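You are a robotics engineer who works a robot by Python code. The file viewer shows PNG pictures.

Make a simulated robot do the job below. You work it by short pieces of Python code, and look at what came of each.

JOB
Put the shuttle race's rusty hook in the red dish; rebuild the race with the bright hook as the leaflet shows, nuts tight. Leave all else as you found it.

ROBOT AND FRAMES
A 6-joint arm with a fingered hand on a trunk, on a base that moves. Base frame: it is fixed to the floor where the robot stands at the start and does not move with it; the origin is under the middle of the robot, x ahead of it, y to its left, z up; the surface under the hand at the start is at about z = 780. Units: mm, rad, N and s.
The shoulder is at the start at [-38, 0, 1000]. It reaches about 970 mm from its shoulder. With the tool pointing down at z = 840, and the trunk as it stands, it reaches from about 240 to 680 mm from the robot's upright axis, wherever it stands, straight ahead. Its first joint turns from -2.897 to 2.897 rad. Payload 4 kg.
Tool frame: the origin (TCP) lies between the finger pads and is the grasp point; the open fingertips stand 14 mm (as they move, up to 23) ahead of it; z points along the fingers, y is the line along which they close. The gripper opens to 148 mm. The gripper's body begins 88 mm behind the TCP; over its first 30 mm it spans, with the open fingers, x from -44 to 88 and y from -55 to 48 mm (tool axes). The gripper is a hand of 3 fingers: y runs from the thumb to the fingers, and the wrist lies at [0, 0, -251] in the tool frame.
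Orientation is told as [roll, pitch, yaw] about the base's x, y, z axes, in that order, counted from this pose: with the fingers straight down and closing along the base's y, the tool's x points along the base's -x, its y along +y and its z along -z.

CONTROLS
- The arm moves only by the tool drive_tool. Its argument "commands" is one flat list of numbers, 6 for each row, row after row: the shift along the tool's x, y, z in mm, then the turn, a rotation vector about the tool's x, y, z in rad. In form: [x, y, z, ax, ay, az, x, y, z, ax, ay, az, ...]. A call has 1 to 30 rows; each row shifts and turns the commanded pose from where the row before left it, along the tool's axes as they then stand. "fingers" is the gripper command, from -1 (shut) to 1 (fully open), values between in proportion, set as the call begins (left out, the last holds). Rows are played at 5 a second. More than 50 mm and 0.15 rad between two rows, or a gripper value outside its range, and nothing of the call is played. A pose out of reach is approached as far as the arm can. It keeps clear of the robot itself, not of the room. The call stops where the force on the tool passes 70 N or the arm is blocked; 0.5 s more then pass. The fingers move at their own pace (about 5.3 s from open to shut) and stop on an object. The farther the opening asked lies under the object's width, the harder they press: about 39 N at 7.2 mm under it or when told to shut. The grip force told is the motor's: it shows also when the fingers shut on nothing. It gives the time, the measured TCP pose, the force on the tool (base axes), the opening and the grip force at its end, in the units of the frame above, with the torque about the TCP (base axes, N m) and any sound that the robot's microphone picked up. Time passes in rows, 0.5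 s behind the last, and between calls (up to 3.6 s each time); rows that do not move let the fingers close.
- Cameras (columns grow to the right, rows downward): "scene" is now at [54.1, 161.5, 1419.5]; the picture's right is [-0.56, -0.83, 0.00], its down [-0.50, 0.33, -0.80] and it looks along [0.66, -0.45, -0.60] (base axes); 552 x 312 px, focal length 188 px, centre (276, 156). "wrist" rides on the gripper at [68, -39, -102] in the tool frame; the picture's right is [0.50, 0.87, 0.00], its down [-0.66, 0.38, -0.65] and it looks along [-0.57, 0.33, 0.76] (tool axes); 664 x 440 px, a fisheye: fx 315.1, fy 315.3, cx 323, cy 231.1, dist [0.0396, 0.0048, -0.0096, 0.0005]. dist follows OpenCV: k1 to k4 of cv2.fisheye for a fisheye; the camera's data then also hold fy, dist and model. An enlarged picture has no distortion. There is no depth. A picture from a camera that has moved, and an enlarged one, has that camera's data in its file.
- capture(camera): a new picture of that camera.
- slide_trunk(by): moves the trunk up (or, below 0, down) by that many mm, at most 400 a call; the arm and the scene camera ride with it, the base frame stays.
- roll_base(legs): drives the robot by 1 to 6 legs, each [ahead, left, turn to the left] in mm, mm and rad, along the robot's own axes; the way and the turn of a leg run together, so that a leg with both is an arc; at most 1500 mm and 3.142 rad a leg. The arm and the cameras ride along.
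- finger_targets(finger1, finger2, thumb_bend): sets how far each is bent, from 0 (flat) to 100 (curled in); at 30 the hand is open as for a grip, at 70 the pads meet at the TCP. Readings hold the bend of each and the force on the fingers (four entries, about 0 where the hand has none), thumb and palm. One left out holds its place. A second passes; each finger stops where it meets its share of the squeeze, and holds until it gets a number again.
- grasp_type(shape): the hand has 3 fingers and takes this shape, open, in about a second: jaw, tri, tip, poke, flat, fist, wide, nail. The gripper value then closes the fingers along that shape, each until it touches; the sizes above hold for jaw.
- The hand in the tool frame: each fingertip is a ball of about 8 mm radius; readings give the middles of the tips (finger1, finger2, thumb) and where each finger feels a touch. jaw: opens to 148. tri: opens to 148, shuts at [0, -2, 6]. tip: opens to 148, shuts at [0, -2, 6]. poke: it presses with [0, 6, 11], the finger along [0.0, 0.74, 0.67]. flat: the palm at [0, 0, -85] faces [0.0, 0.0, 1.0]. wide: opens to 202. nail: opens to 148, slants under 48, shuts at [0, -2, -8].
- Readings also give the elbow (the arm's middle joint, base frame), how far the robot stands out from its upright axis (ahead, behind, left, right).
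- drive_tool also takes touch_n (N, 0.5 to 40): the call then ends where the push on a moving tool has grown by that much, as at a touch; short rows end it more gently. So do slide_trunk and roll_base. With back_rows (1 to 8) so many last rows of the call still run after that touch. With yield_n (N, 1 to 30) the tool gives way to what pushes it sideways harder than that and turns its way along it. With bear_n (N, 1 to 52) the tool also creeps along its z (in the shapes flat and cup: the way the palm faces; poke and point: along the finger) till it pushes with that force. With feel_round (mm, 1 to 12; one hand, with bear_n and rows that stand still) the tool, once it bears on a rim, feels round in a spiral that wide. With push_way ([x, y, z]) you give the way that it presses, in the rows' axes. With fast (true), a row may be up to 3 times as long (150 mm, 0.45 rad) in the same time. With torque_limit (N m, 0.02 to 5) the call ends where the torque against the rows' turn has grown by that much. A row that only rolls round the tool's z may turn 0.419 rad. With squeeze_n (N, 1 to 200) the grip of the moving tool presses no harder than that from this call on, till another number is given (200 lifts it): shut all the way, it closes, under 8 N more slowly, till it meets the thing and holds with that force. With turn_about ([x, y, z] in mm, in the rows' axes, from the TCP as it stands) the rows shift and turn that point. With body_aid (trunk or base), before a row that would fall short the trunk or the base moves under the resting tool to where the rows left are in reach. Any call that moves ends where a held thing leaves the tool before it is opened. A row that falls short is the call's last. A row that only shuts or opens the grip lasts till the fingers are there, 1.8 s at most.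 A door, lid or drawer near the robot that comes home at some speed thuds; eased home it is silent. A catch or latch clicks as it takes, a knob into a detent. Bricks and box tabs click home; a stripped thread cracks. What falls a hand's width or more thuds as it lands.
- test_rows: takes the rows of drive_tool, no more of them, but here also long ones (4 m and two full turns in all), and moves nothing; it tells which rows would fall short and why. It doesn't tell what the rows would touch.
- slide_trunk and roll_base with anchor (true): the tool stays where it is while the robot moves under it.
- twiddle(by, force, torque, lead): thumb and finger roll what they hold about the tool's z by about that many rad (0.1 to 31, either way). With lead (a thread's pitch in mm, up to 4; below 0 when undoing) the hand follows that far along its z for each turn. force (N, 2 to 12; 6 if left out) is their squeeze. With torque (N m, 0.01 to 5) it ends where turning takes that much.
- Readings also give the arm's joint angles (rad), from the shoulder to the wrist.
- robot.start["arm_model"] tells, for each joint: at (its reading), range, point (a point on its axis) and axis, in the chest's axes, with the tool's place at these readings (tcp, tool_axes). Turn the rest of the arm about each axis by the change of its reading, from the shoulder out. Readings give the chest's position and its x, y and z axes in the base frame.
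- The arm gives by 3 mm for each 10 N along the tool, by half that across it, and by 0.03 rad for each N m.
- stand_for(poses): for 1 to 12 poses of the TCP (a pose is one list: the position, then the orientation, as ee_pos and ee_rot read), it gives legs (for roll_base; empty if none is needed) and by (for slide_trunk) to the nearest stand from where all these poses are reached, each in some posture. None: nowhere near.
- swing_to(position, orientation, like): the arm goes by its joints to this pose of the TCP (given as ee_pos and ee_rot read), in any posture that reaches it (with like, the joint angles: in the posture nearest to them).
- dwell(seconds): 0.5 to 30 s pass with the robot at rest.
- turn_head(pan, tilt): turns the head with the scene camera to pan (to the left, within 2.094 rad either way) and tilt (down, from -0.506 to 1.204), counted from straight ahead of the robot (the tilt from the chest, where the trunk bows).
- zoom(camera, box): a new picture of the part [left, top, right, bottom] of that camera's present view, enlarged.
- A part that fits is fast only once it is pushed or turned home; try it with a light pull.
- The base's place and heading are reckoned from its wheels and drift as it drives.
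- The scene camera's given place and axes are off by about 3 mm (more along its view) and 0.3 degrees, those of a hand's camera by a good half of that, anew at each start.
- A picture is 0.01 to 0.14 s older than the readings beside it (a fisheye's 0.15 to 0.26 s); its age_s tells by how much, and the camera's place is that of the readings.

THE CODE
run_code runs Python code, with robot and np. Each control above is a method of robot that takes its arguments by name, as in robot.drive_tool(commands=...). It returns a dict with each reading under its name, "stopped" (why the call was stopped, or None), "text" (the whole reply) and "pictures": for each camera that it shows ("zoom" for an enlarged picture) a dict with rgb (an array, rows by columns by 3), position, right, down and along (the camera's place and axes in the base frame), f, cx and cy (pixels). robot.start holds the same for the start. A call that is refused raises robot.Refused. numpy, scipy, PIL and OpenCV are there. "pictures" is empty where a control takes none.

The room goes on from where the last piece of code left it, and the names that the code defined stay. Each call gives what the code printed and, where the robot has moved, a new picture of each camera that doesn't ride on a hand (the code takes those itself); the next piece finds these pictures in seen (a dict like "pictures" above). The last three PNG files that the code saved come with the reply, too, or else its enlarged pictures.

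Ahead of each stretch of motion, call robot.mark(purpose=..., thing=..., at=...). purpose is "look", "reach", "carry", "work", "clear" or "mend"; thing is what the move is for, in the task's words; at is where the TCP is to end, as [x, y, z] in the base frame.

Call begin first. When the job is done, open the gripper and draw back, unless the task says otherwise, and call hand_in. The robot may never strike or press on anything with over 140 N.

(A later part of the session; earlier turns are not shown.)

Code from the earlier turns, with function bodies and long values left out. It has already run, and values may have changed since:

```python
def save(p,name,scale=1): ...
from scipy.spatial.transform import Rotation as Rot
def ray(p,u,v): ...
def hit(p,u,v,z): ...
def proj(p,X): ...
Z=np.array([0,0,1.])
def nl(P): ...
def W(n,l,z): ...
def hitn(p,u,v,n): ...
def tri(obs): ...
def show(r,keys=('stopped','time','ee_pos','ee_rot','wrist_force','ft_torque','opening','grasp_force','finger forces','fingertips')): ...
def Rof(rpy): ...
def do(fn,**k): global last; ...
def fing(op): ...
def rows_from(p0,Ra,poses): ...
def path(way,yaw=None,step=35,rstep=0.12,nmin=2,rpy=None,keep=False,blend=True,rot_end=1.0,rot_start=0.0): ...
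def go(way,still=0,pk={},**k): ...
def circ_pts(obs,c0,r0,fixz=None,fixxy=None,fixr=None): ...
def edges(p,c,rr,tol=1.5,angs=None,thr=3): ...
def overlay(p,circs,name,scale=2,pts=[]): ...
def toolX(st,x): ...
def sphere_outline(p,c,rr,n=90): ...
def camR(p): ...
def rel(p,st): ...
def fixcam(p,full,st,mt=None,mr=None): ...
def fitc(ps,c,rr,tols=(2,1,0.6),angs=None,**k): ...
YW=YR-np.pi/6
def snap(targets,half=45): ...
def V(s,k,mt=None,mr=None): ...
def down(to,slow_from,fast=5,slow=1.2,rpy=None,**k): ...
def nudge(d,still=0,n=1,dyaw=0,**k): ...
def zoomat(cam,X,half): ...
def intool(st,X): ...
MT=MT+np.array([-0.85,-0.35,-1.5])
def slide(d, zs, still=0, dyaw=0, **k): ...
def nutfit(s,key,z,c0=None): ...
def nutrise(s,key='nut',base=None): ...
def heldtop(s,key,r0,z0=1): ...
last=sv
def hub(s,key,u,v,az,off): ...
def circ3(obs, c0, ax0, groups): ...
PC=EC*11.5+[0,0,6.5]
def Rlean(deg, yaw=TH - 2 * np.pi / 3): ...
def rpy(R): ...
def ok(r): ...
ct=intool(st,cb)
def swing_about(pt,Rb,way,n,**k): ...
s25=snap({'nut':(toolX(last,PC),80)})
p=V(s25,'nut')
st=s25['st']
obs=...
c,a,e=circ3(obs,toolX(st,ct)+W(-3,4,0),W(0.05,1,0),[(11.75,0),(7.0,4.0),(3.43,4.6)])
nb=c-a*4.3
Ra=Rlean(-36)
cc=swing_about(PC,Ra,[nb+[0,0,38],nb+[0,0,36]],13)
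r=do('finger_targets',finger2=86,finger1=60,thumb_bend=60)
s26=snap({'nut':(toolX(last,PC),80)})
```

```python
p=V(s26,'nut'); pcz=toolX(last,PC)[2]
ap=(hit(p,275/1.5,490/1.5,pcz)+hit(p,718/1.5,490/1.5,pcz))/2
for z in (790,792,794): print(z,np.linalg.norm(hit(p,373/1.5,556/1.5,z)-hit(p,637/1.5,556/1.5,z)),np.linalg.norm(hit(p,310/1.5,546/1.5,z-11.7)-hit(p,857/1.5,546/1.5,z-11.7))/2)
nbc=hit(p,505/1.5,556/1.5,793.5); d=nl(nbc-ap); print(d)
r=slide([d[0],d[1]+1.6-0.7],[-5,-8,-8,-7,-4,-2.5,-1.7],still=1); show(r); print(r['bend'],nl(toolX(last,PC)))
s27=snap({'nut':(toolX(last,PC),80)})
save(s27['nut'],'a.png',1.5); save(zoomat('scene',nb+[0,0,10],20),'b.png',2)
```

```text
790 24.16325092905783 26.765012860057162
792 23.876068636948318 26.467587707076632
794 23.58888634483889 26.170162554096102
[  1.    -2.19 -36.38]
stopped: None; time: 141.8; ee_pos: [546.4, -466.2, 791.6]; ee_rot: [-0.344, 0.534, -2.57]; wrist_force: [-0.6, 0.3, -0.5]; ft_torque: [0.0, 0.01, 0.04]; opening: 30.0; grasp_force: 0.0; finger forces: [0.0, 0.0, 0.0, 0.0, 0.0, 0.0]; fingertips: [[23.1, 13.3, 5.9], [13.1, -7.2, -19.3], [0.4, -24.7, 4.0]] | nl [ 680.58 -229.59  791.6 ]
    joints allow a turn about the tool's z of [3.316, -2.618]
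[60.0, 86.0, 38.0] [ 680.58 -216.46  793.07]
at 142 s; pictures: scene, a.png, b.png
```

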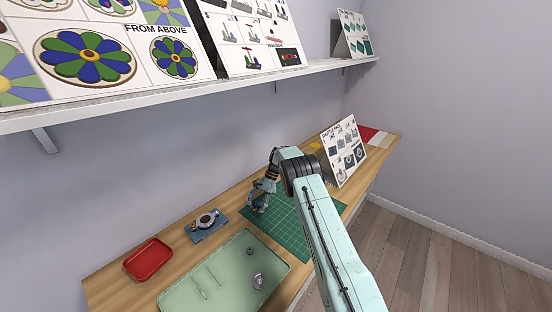

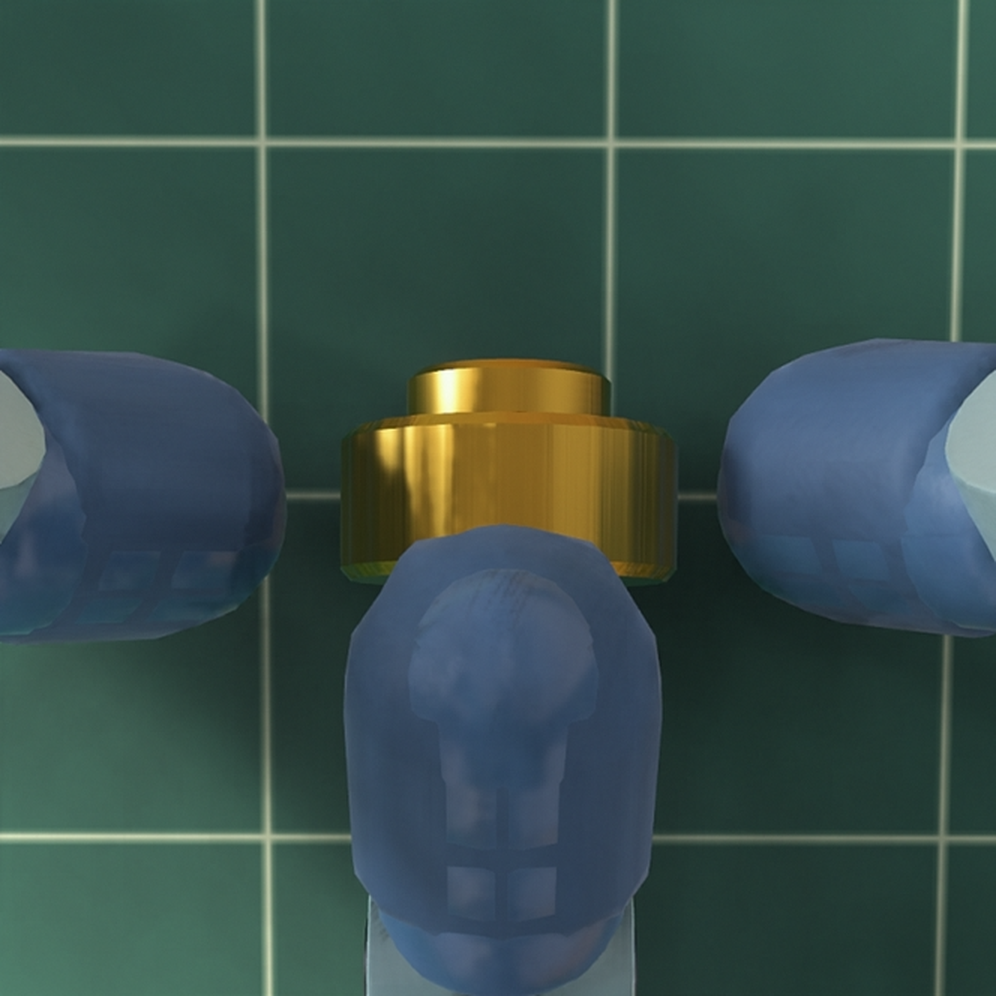

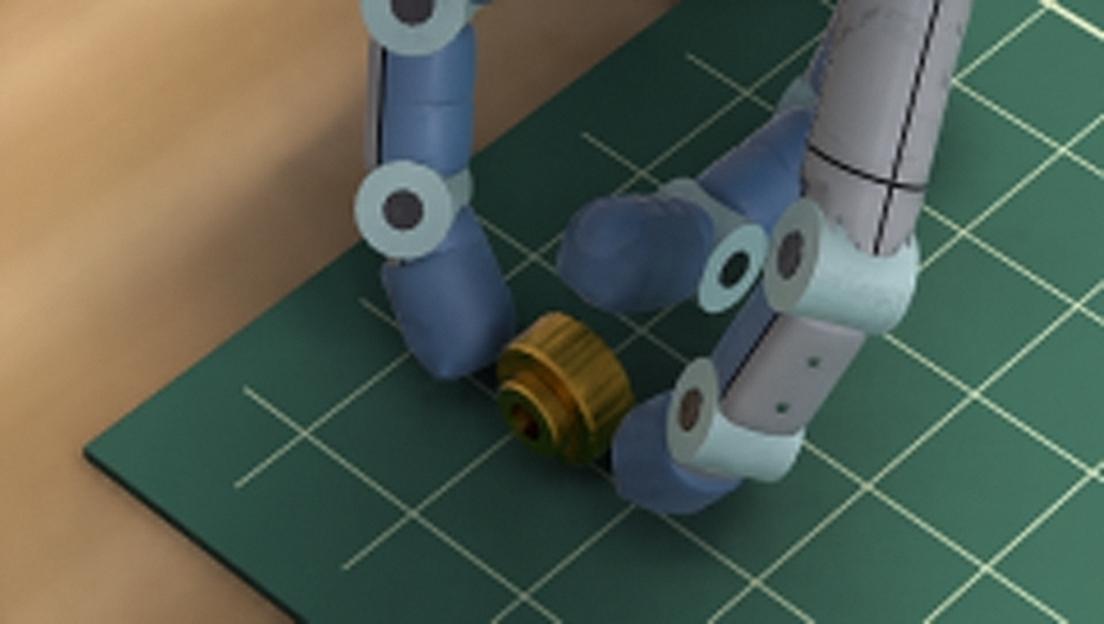

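```python
r=nudge([3.0,-0.3,-0.3],n=2,squeeze_n=8)
r=do('finger_targets',finger1=67); show(r); print(r['bend'])
s28=snap({'nut':(toolX(last,PC),80)})
save(s28['nut'],'a.png',1.5); save(zoomat('scene',nb+[0,0,10],20),'b.png',2)
```

```text
stopped: None; time: 144.0; ee_pos: [549.1, -468.5, 793.6]; ee_rot: [-0.345, 0.537, -2.571]; wrist_force: [0.8, -0.4, 3.8]; ft_torque: [-0.01, -0.08, 0.01]; opening: 22.8; grasp_force: 1.5; finger forces: [3.7, 0.0, 0.0, 0.0, 0.2, 0.0]; fingertips: [[20.0, 10.7, 8.5], [13.1, -7.2, -19.3], [-0.8, -20.2, -1.1]] | nl [ 683.94 -230.72  793.6 ]
    mean force [0.43, -0.25, 1.72]
    touch [[17.0, 13.9, 17.1], None, None]
[61.0, 86.0, 61.0]
at 145 s; pictures: scene, a.png, b.png
```

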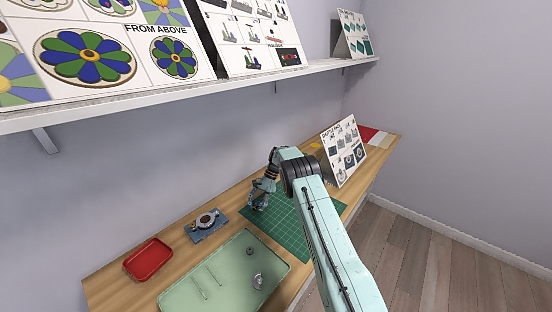

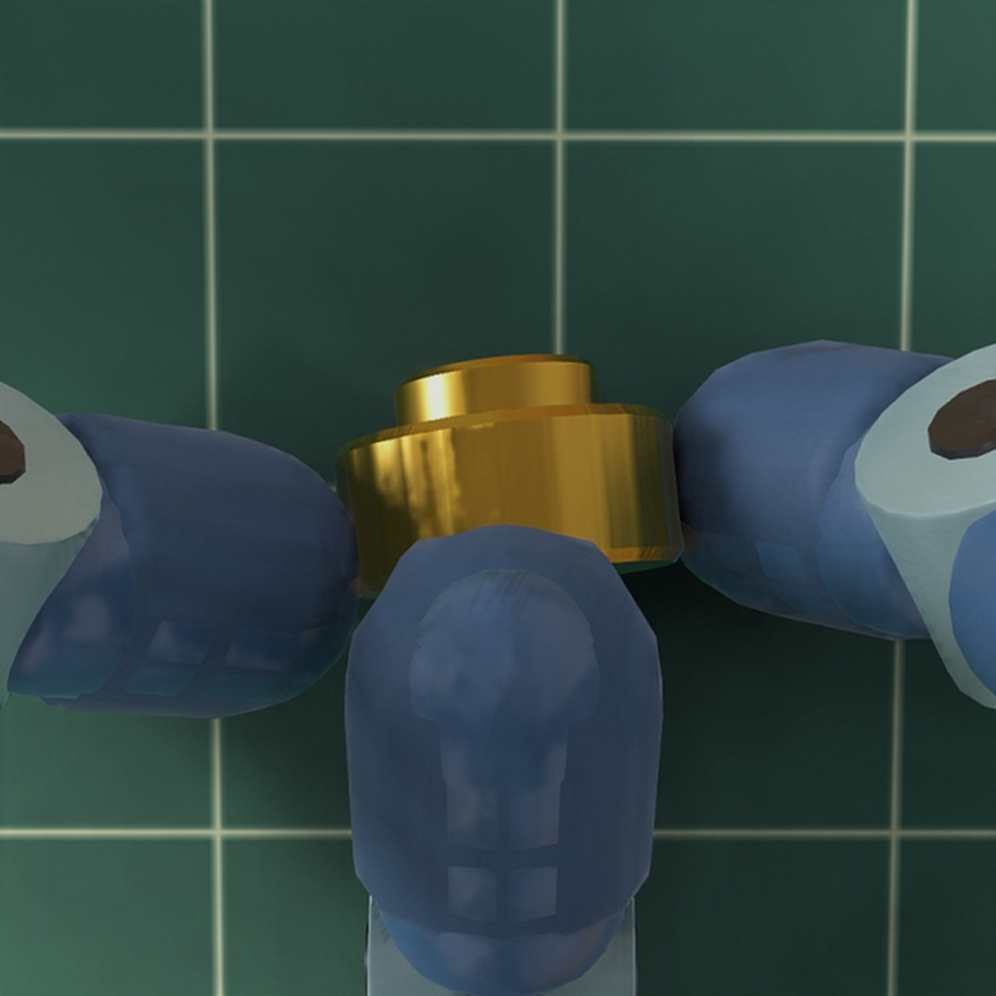

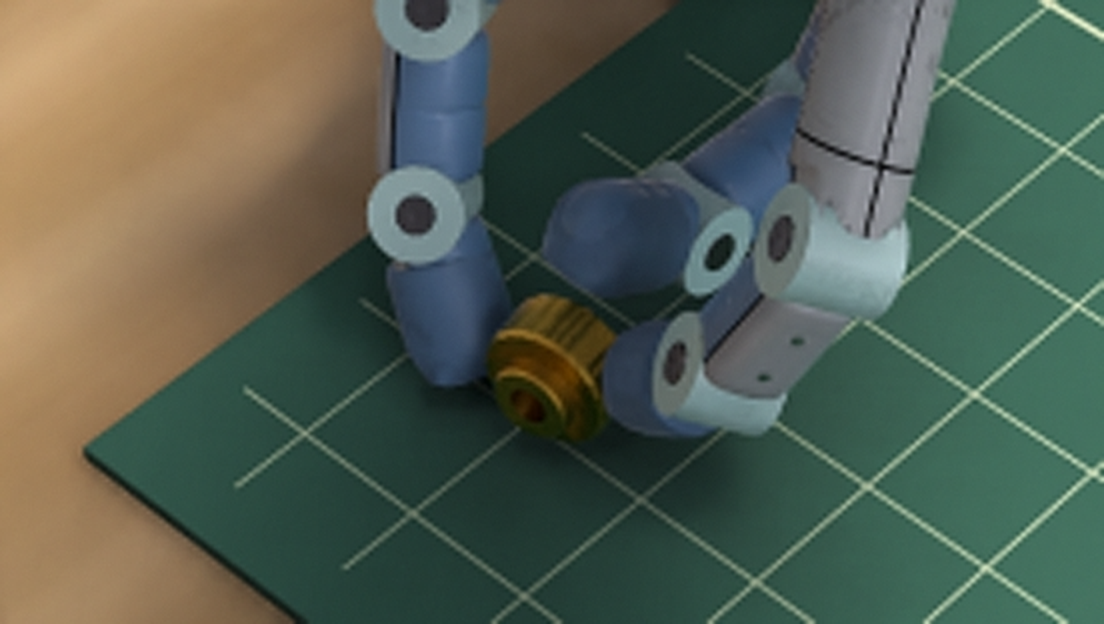

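```python
r=slide([0,0],[1.2,1.0],still=1); show(r); print(r['bend'])
s29=snap({'nut':(toolX(last,PC),80)})
save(s29['nut'],'a.png',1.5); save(zoomat('scene',nb+[0,0,10],20),'b.png',2)
```

```text
stopped: None; time: 145.6; ee_pos: [549.1, -469.8, 793.4]; ee_rot: [-0.344, 0.534, -2.572]; wrist_force: [0.1, 0.2, 0.9]; ft_torque: [0.01, -0.01, 0.01]; opening: 22.0; grasp_force: 2.6; finger forces: [3.1, 0.0, 0.0, 0.0, 1.9, 0.0]; fingertips: [[19.1, 11.5, 8.8], [13.1, -7.2, -19.3], [0.2, -16.3, -4.7]] | nl [ 684.42 -231.93  793.4 ]
    touch [[16.3, 9.6, 10.7], None, [4.7, -11.9, 2.9]]
    joints allow a turn about the tool's z of [3.316, -2.618]
[61.0, 86.0, 60.0]
at 146 s; pictures: scene, a.png, b.png
```

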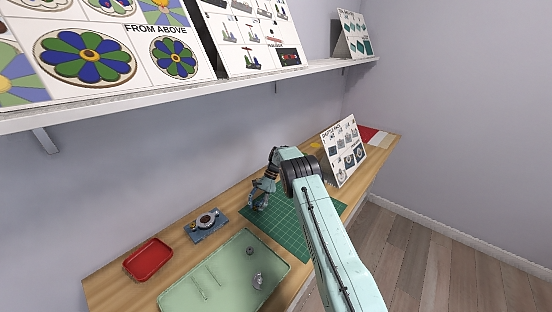

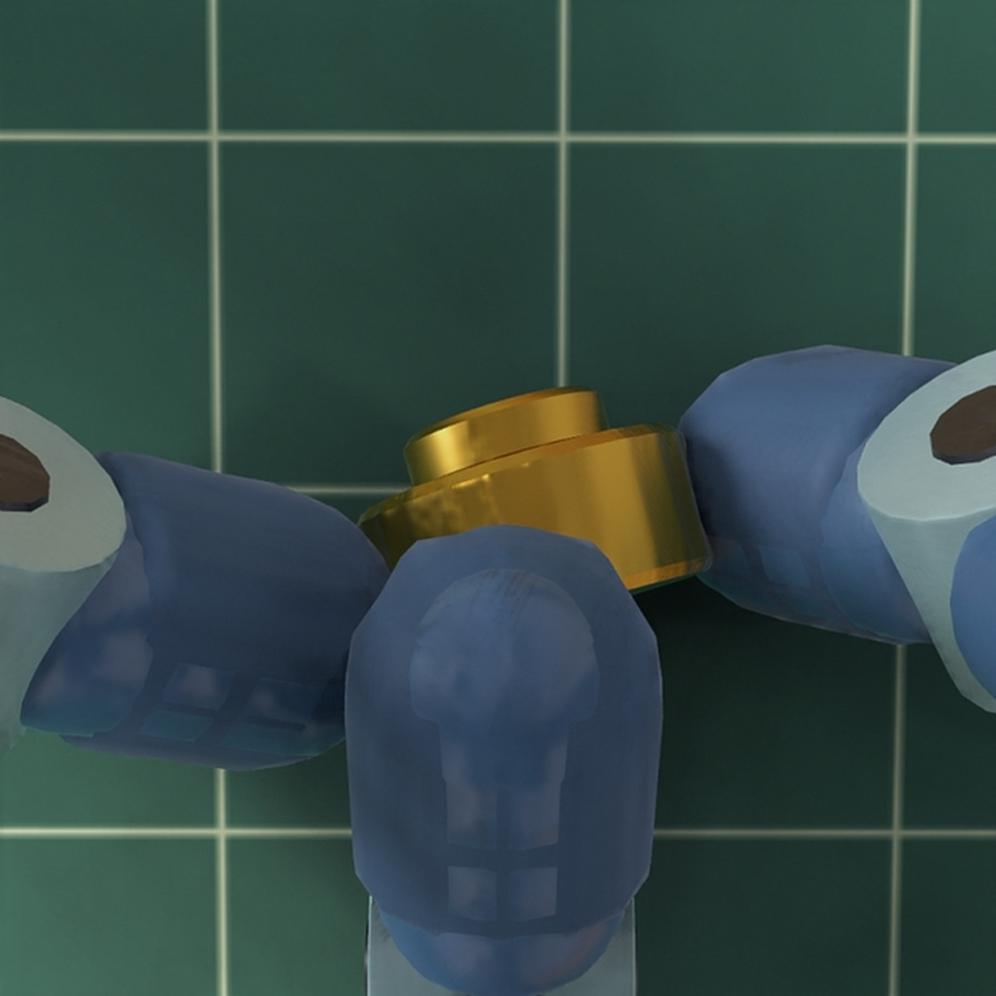

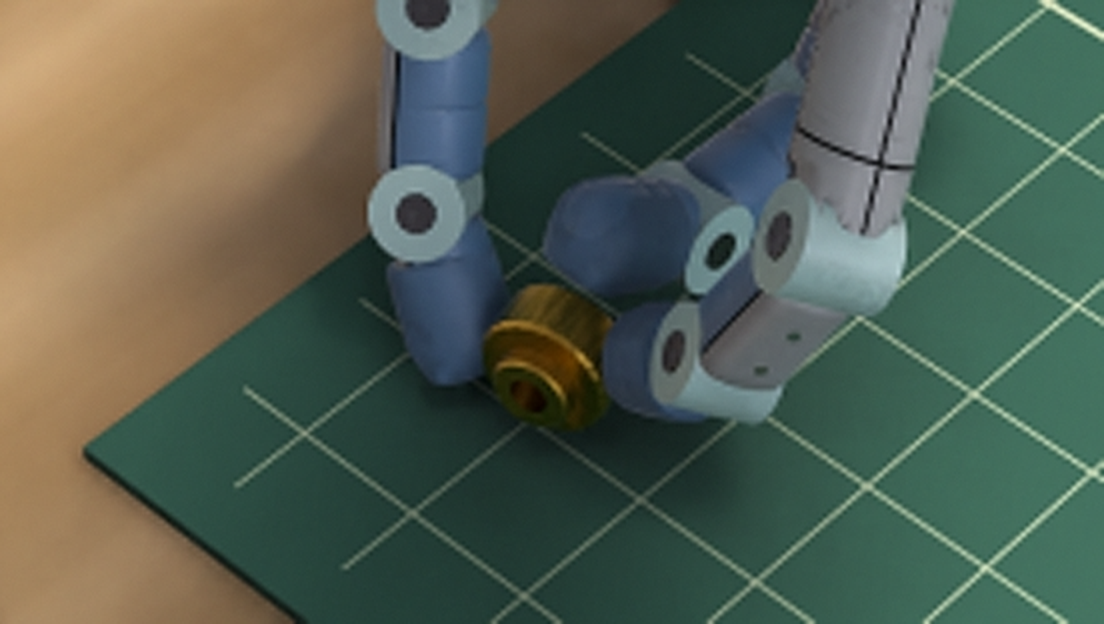

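```python
ok(slide([0,0],[1.5,2.5,3,3,2])); print(last['bend'])
s30=snap({'nut':(toolX(last,PC),80)})
save(s30['nut'],'a.png',1.5); S30=zoomat('scene',nb+[0,0,15],20); save(S30,'b.png',2)
```

```text
stopped: None; time: 147.1; ee_pos: [551.1, -468.7, 806.4]; ee_rot: [-0.344, 0.532, -2.572]; wrist_force: [0.1, 0.4, -1.0]; ft_torque: [0.0, 0.02, 0.03]; opening: 22.2; grasp_force: 1.3; finger forces: [1.5, 0.1, 0.1, 0.1, 1.5, 0.0]; fingertips: [[18.3, 12.1, 10.5], [13.1, -7.2, -19.3], [-0.2, -15.9, -5.9]] | nl [ 685.87 -230.17  806.4 ]
    touch [[14.4, 8.4, 6.5], None, [5.0, -11.3, 3.5]]
    joints allow a turn about the tool's z of [3.316, -2.618]
[62.0, 86.0, 60.0]
at 147 s; pictures: scene, a.png, b.png
```

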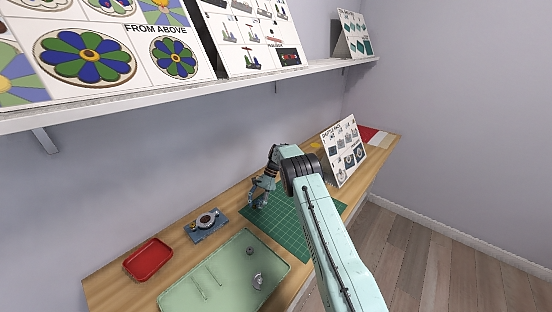

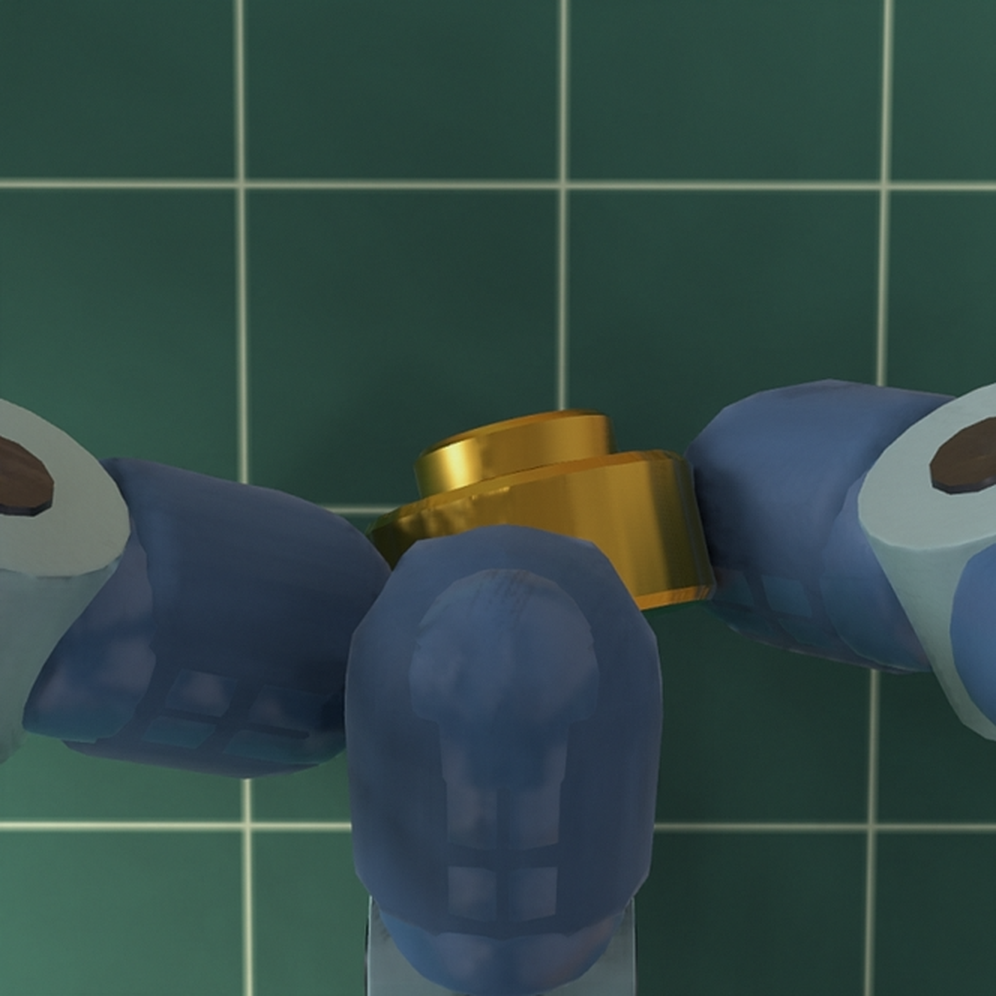

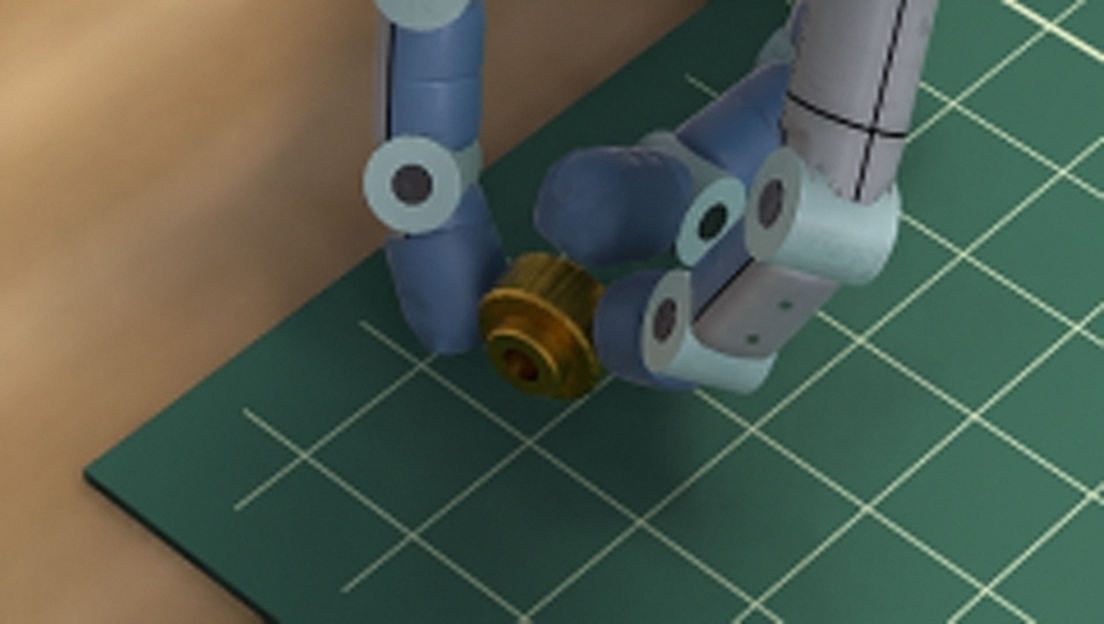

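```python
st=s30['st']; R=Rof(st['ee_rot']); p=V(s30,'nut')
cw=hit(p,538/1.5,556/1.5,toolX(st,PC)[2]+1); ct=intool(st,cw); aw=W(-0.19,0.98,-0.03); at_=R.T@aw
ax=np.cross(aw,-Z); ax/=np.linalg.norm(ax)
Rb=Rot.from_rotvec(-Z*0.2).as_matrix()@Rot.from_rotvec(ax*np.radians(80)).as_matrix()@R
print(ct,nl(Rb@at_),[nl(Rb@(np.array(t)-ct)) for t in last['fingertips']],'cam',nl(Rb@(MT-ct)),'wrist',nl(Rb@(np.array([0,0,-251])-ct)))
goal=W(686,-240,801)
c=swing_about(ct,Rb,[W(686,-230,808),goal],17)
print(robot.test_rows(commands=c)['text'])
```

```text
[10.24 -2.64  4.33] [ 0.    0.14 -0.99] [array([17.09, -5.27, -0.89]), array([-4.26, 20.04, 12.94]), array([-17.88,   6.11,   5.68])] cam [ -4.09 124.29  29.1 ] wrist [-32.09 171.68 186.55]
every row is in reach
fingertips at the last pose, as now bent (base frame): [[560.0, -488.0, 801.0], [549.0, -458.0, 813.0], [532.0, -465.0, 806.0]]
at 147 s; pictures: scene
```

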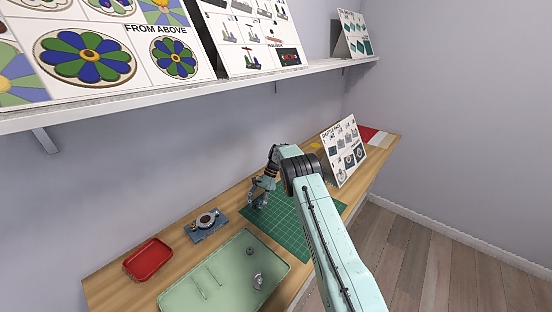

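```python
robot.mark(purpose='mend',thing='fallen right nut',at=(W(686,-240,792)-Rb@ct).tolist())
r=do('drive_tool',commands=c); show(r); print(r['bend'],nl(toolX(last,ct)))
s31=snap({'nut':(toolX(last,PC),80)})
save(s31['nut'],'a.png',1.5); save(s31['full'],'c.png',1.5)
```

```text
stopped: None; time: 150.9; ee_pos: [542.1, -479.5, 809.5]; ee_rot: [0.62, -0.511, -2.762]; wrist_force: [-0.3, 0.2, -1.5]; ft_torque: [-0.03, -0.02, 0.06]; opening: 22.2; grasp_force: 1.5; finger forces: [1.5, 0.0, 0.1, 0.1, 1.4, 0.0]; fingertips: [[18.3, 12.1, 10.5], [13.1, -7.2, -19.3], [-0.3, -15.7, -5.0]] | nl [ 681.53 -243.54  809.5 ]
    touch [[13.9, 7.5, 6.9], None, [5.1, -12.5, 3.3]]
    joints allow a turn about the tool's z of [1.571, -4.363]
[62.0, 86.0, 60.0] [ 686.45 -239.35  800.08]
at 151 s; pictures: scene, a.png, c.png
```

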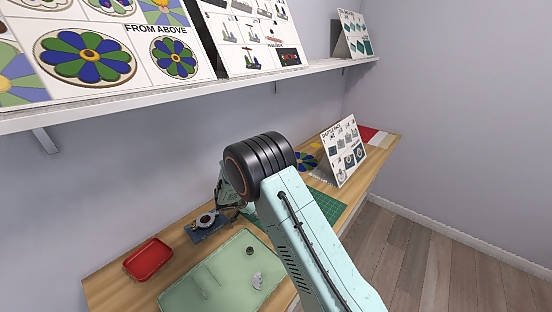

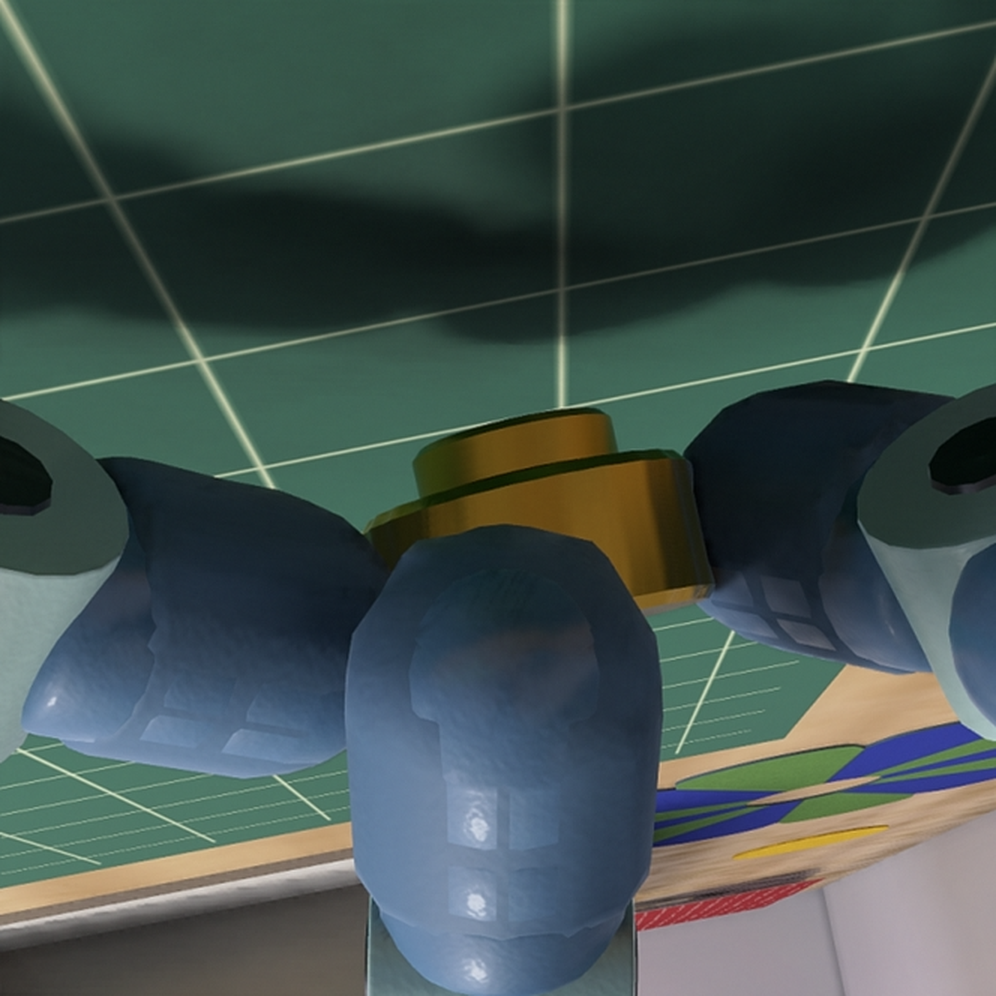

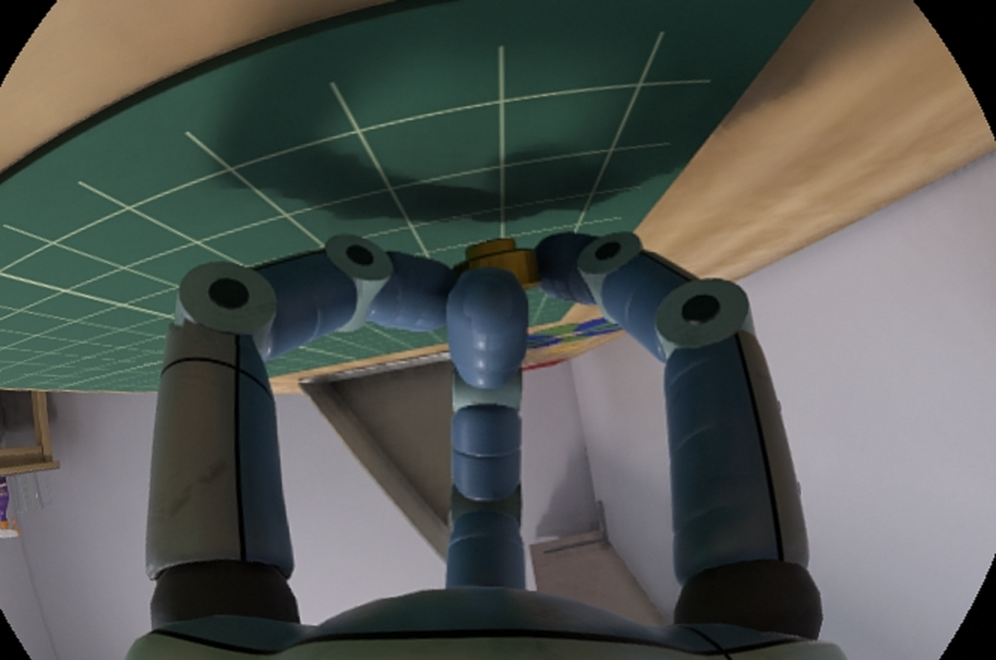

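```python
p=np.array(last['ee_pos'])
r=down(p+[0,0,-11.5],p[2]-4,fast=2,slow=0.6,touch_n=1.0); show(r); print(r['bend'],nl(toolX(last,ct)))
s32=snap({'nut':(toolX(last,PC),80)})
save(s32['nut'],'a.png',1.5)
```

```text
stopped: stopped in row 13: the force on the tool changed by as much as was asked; the commanded pose now lies on the row's line, as far along as the tool got; time: 154.1; ee_pos: [540.3, -479.2, 800.5]; ee_rot: [0.618, -0.512, -2.76]; wrist_force: [1.5, -0.5, 0.6]; ft_torque: [-0.03, 0.01, 0.03]; opening: 22.2; grasp_force: 1.8; finger forces: [1.6, 0.0, 0.0, 0.1, 1.9, 0.0]; fingertips: [[16.6, 13.0, 9.4], [13.1, -7.2, -19.3], [0.0, -16.9, -6.5]] | nl [ 679.75 -243.93  800.5 ]
    touch [[13.9, 8.6, 7.1], None, [5.6, -12.4, 1.5]]
    joints allow a turn about the tool's z of [1.396, -4.363]
    stopped in row 13 the force on the tool changed by as much as was asked; the commanded pose now lies on the row's line, as far along as the tool got
[62.0, 86.0, 60.0] [ 684.65 -239.73  791.07]
at 154 s; pictures: scene, a.png
```

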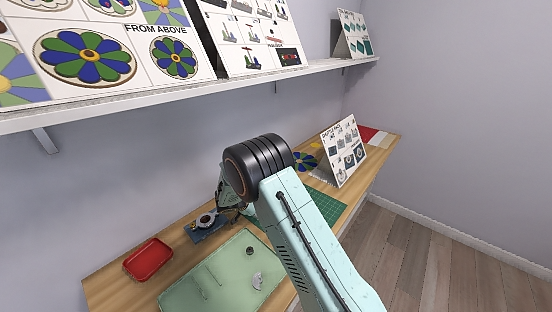

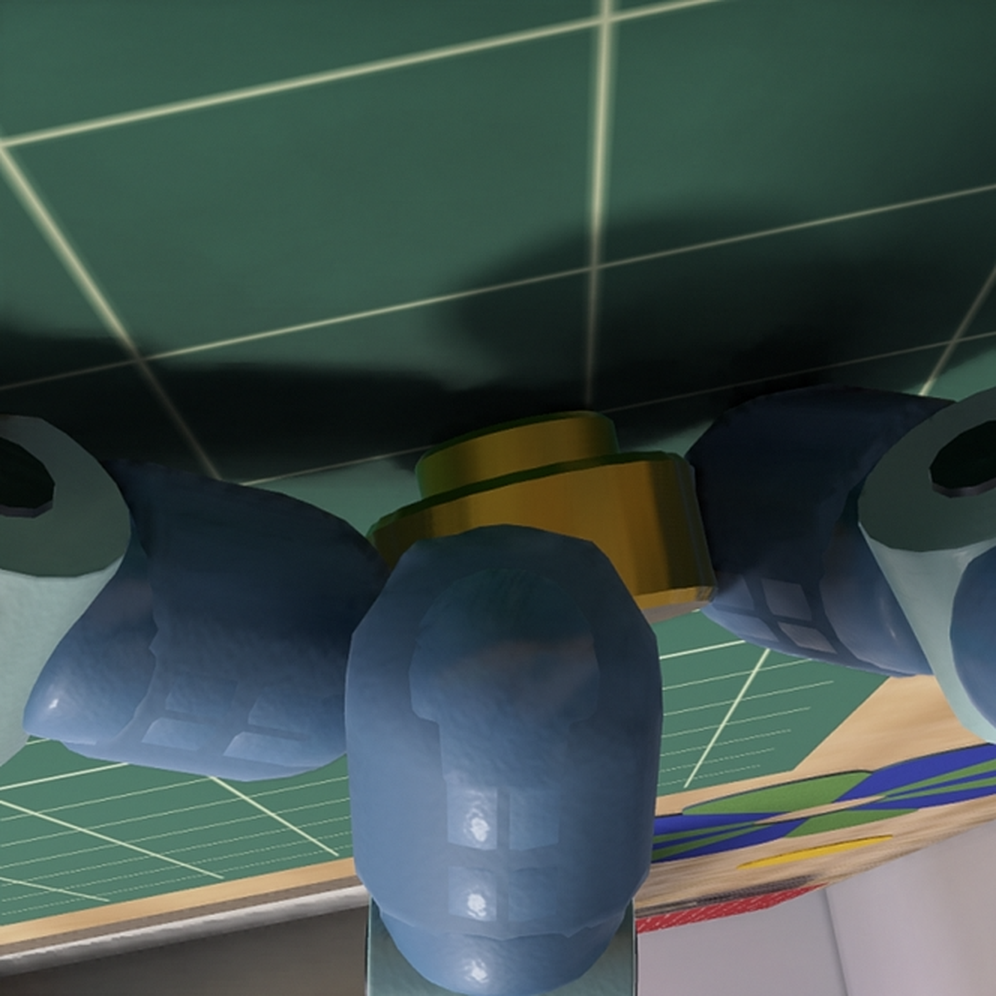

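```python
r=do('finger_targets',finger1=60,thumb_bend=57.5); show(r); print(r['bend'])
s33=snap({'nut':(toolX(last,PC),80)}); save(s33['nut'],'a.png',1.2)
NR=toolX(last,ct)
robot.mark(purpose='clear',thing='right nut',at=(np.array(last['ee_pos'])+[0,0,35]).tolist())
if max(r['finger forces'])<0.8 or True:
    ok(slide([0,0],[2,5,9,11,8]))
s34=snap({'nut':(NR,80)}); save(s34['nut'],'b.png',1.2)
```

```text
stopped: None; time: 155.3; ee_pos: [540.4, -480.1, 802.5]; ee_rot: [0.614, -0.512, -2.758]; wrist_force: [1.4, -1.0, 6.0]; ft_torque: [0.18, 0.08, -0.04]; opening: 28.0; grasp_force: 2.7; finger forces: [0.0, 0.0, 0.0, 0.1, 5.6, 0.1]; fingertips: [[22.3, 12.5, 8.3], [13.1, -7.2, -19.3], [0.5, -21.2, -6.5]] | nl [ 680.17 -244.73  802.5 ]
    mean force [0.45, -1.09, 3.02]
    touch [None, None, [3.8, -45.8, -7.5]]
[60.0, 86.0, 56.0]
stopped: None; time: 156.7; ee_pos: [539.4, -478.0, 836.2]; ee_rot: [0.618, -0.511, -2.76]; wrist_force: [0.4, 1.2, -0.9]; ft_torque: [-0.03, 0.0, 0.01]; opening: 27.4; grasp_force: 0.0; finger forces: [0.1, 0.1, 0.1, 0.1, 0.1, 0.0]; fingertips: [[22.8, 13.5, 5.8], [13.1, -7.2, -19.3], [0.4, -21.2, -4.3]] | nl [ 678.47 -243.15  836.2 ]
    joints allow a turn about the tool's z of [1.571, -4.363]
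at 157 s; pictures: scene, a.png, b.png
```

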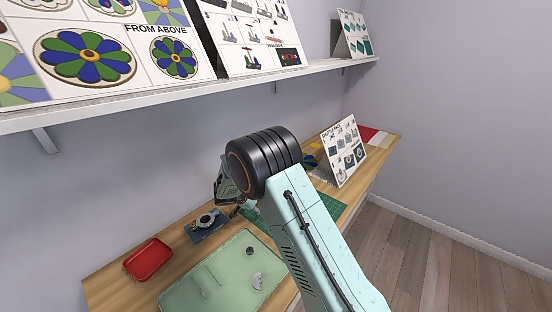

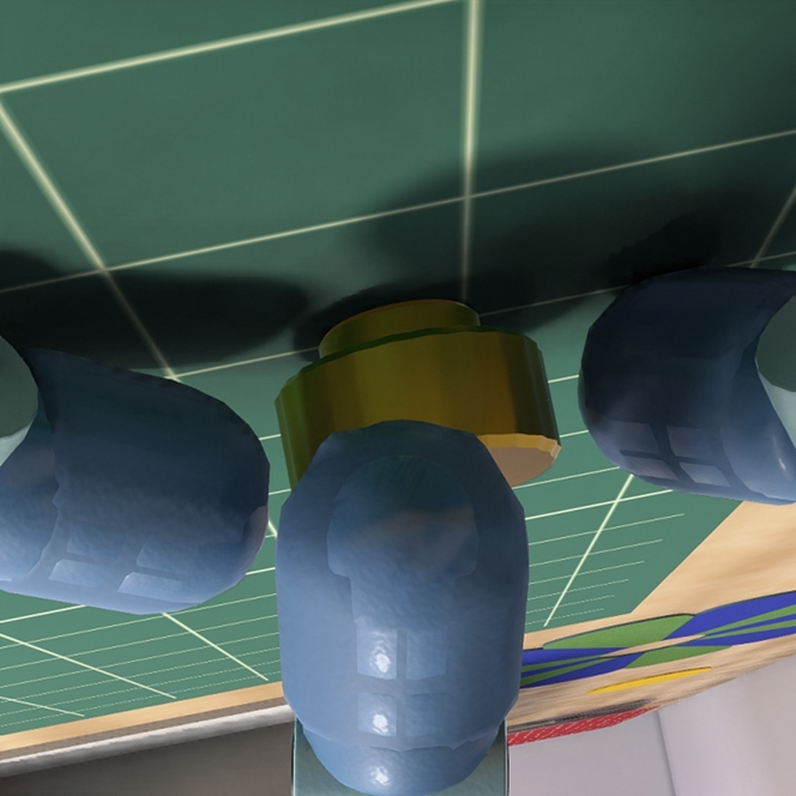

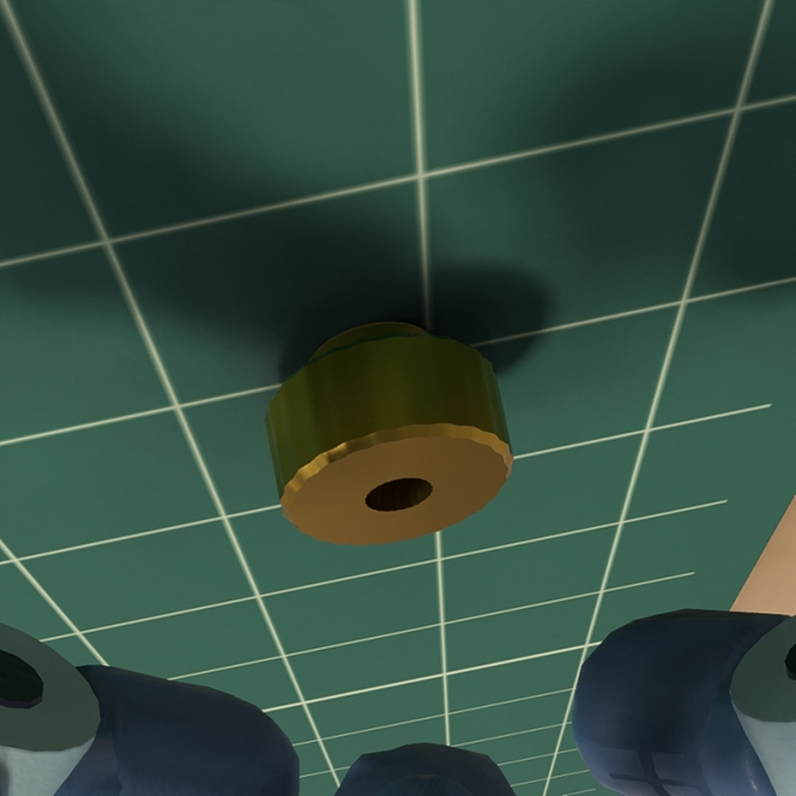

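```python
NRtop=hit(V(s34,'nut'),399/1.2,494/1.2,796); print(nl(NRtop))
nL=W(781.9,17.8,833.3)
robot.mark(purpose='reach',thing='left nut',at=(nL+[0,0,3]).tolist())
c=path([W(690,-200,885),W(770,0,885),W(781.9,17.8,860)],yaw=YW-2.2,step=40,rot_end=0.7); print(robot.test_rows(commands=c)['text'])
ok(do('drive_tool',commands=c+[0.]*6,fingers=fing(36))); print(last['shape'],last['bend'])
s35=snap({'all':(W(780,0,820),130),'nut':(nL,45)})
overlay(V(s35,'all'),[(nL,3.43),(W(778.5,-34.3,819),21.5)],'a.png',1.5)
```

```text
[ 684.1 -244.9  796. ]
every row is in reach
fingertips at the last pose, as now bent (base frame): [[755.0, -289.0, 852.0], [747.0, -269.0, 877.0], [734.0, -255.0, 864.0]]
stopped: None; time: 159.9; ee_pos: [734.1, -276.1, 860.1]; ee_rot: [0.005, -0.004, 3.123]; wrist_force: [-0.3, 0.8, -0.1]; ft_torque: [0.01, -0.01, -0.03]; opening: 36.8; grasp_force: 0.1; finger forces: [0.0, 0.0, 0.0, 0.0, 0.0, 0.0]; fingertips: [[22.8, 13.5, 5.8], [-22.1, 12.8, 6.5], [0.1, -26.1, 5.6]] | nl [784.13  16.67 860.1 ]
    joints allow a turn about the tool's z of [1.745, -4.189]
tip [60.0, 60.0, 60.0]
at 160 s; pictures: scene, a.png
```

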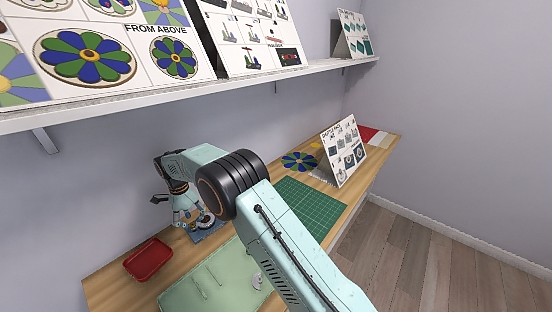

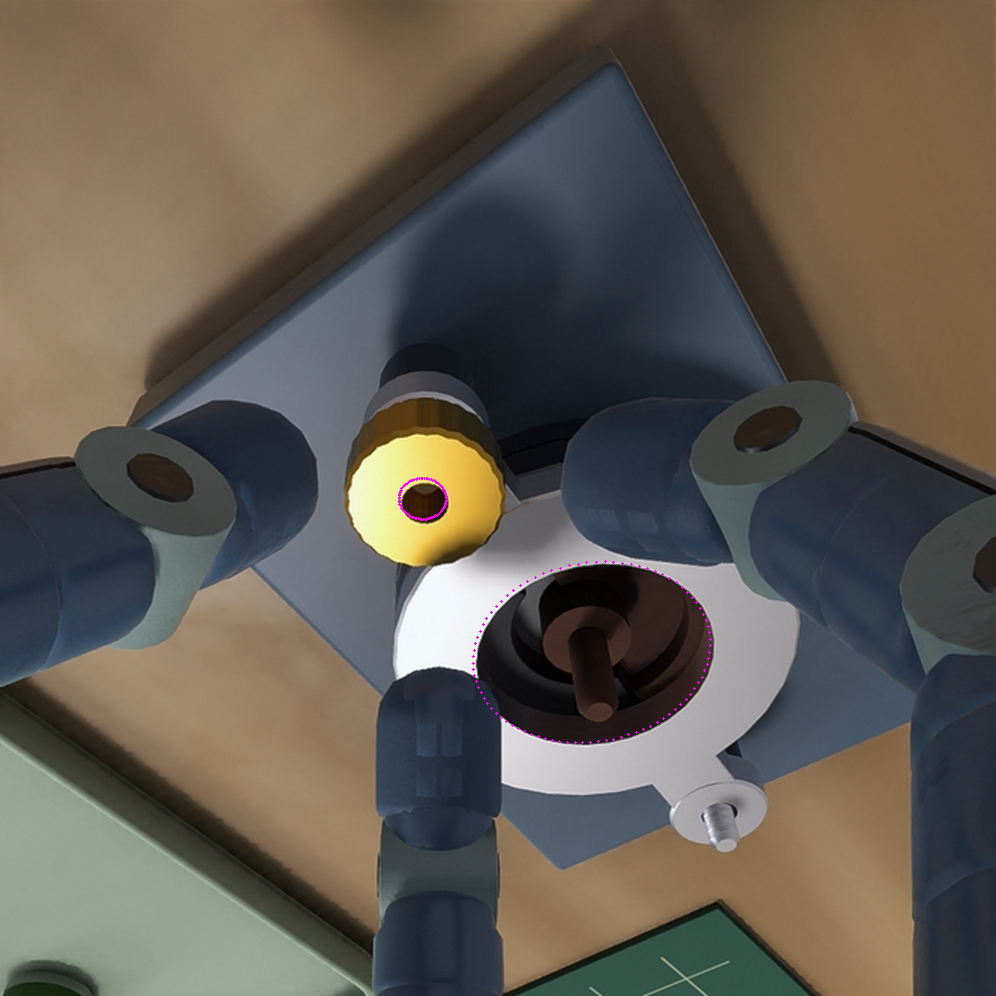

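```python
c,rr,e,n=nutfit(s35,'nut',833.3,nL); d=nl(c-last['ee_pos']); print(nl(c),d,rr,e,n)
s35b=snap({'stud':(W(775.5,-86.3,824),25),'pin':(W(778.5,-34.3,820),50)})
save(s35b['stud'],'b.png',1.2); save(s35b['pin'],'c.png',1.2)
r=slide([d[0]*0.85,d[1]*0.85],[-4,-6,-6,-4.5,-2.8],still=1); show(r)
s36=snap({'nut':(toolX(last,[0,0,4]),50)})
c,top,rr=nutrise(s36,base=W(781.9,17.8,811)); print(nl(c),nl(top),rr,'rel',nl(top-last['ee_pos']))
overlay(V(s36,'nut'),[(top,rr),(toolX(last,[0,0,4]),11.7)],'a.png',1.2)
```

```text
[781.71  17.06 833.3 ] [ -2.42   0.39 -26.8 ] 3.432826531106276 0.017035107224042223 72
stopped: None; time: 161.2; ee_pos: [730.8, -275.8, 835.5]; ee_rot: [0.005, -0.002, 3.123]; wrist_force: [-0.1, 0.1, -0.3]; ft_torque: [0.0, 0.02, 0.02]; opening: 36.8; grasp_force: 0.1; finger forces: [0.0, 0.1, 0.0, 0.1, 0.1, 0.1]; fingertips: [[22.8, 13.5, 5.8], [-22.1, 12.8, 6.5], [0.1, -26.1, 5.6]] | nl [780.95  15.72 835.5 ]
    joints allow a turn about the tool's z of [1.745, -4.189]
[781.96  16.57 811.  ] [781.94  16.59 832.89] 3.386075918410632 rel [ 0.99  0.86 -2.61]
at 161 s; pictures: scene, b.png, c.png, a.png
```

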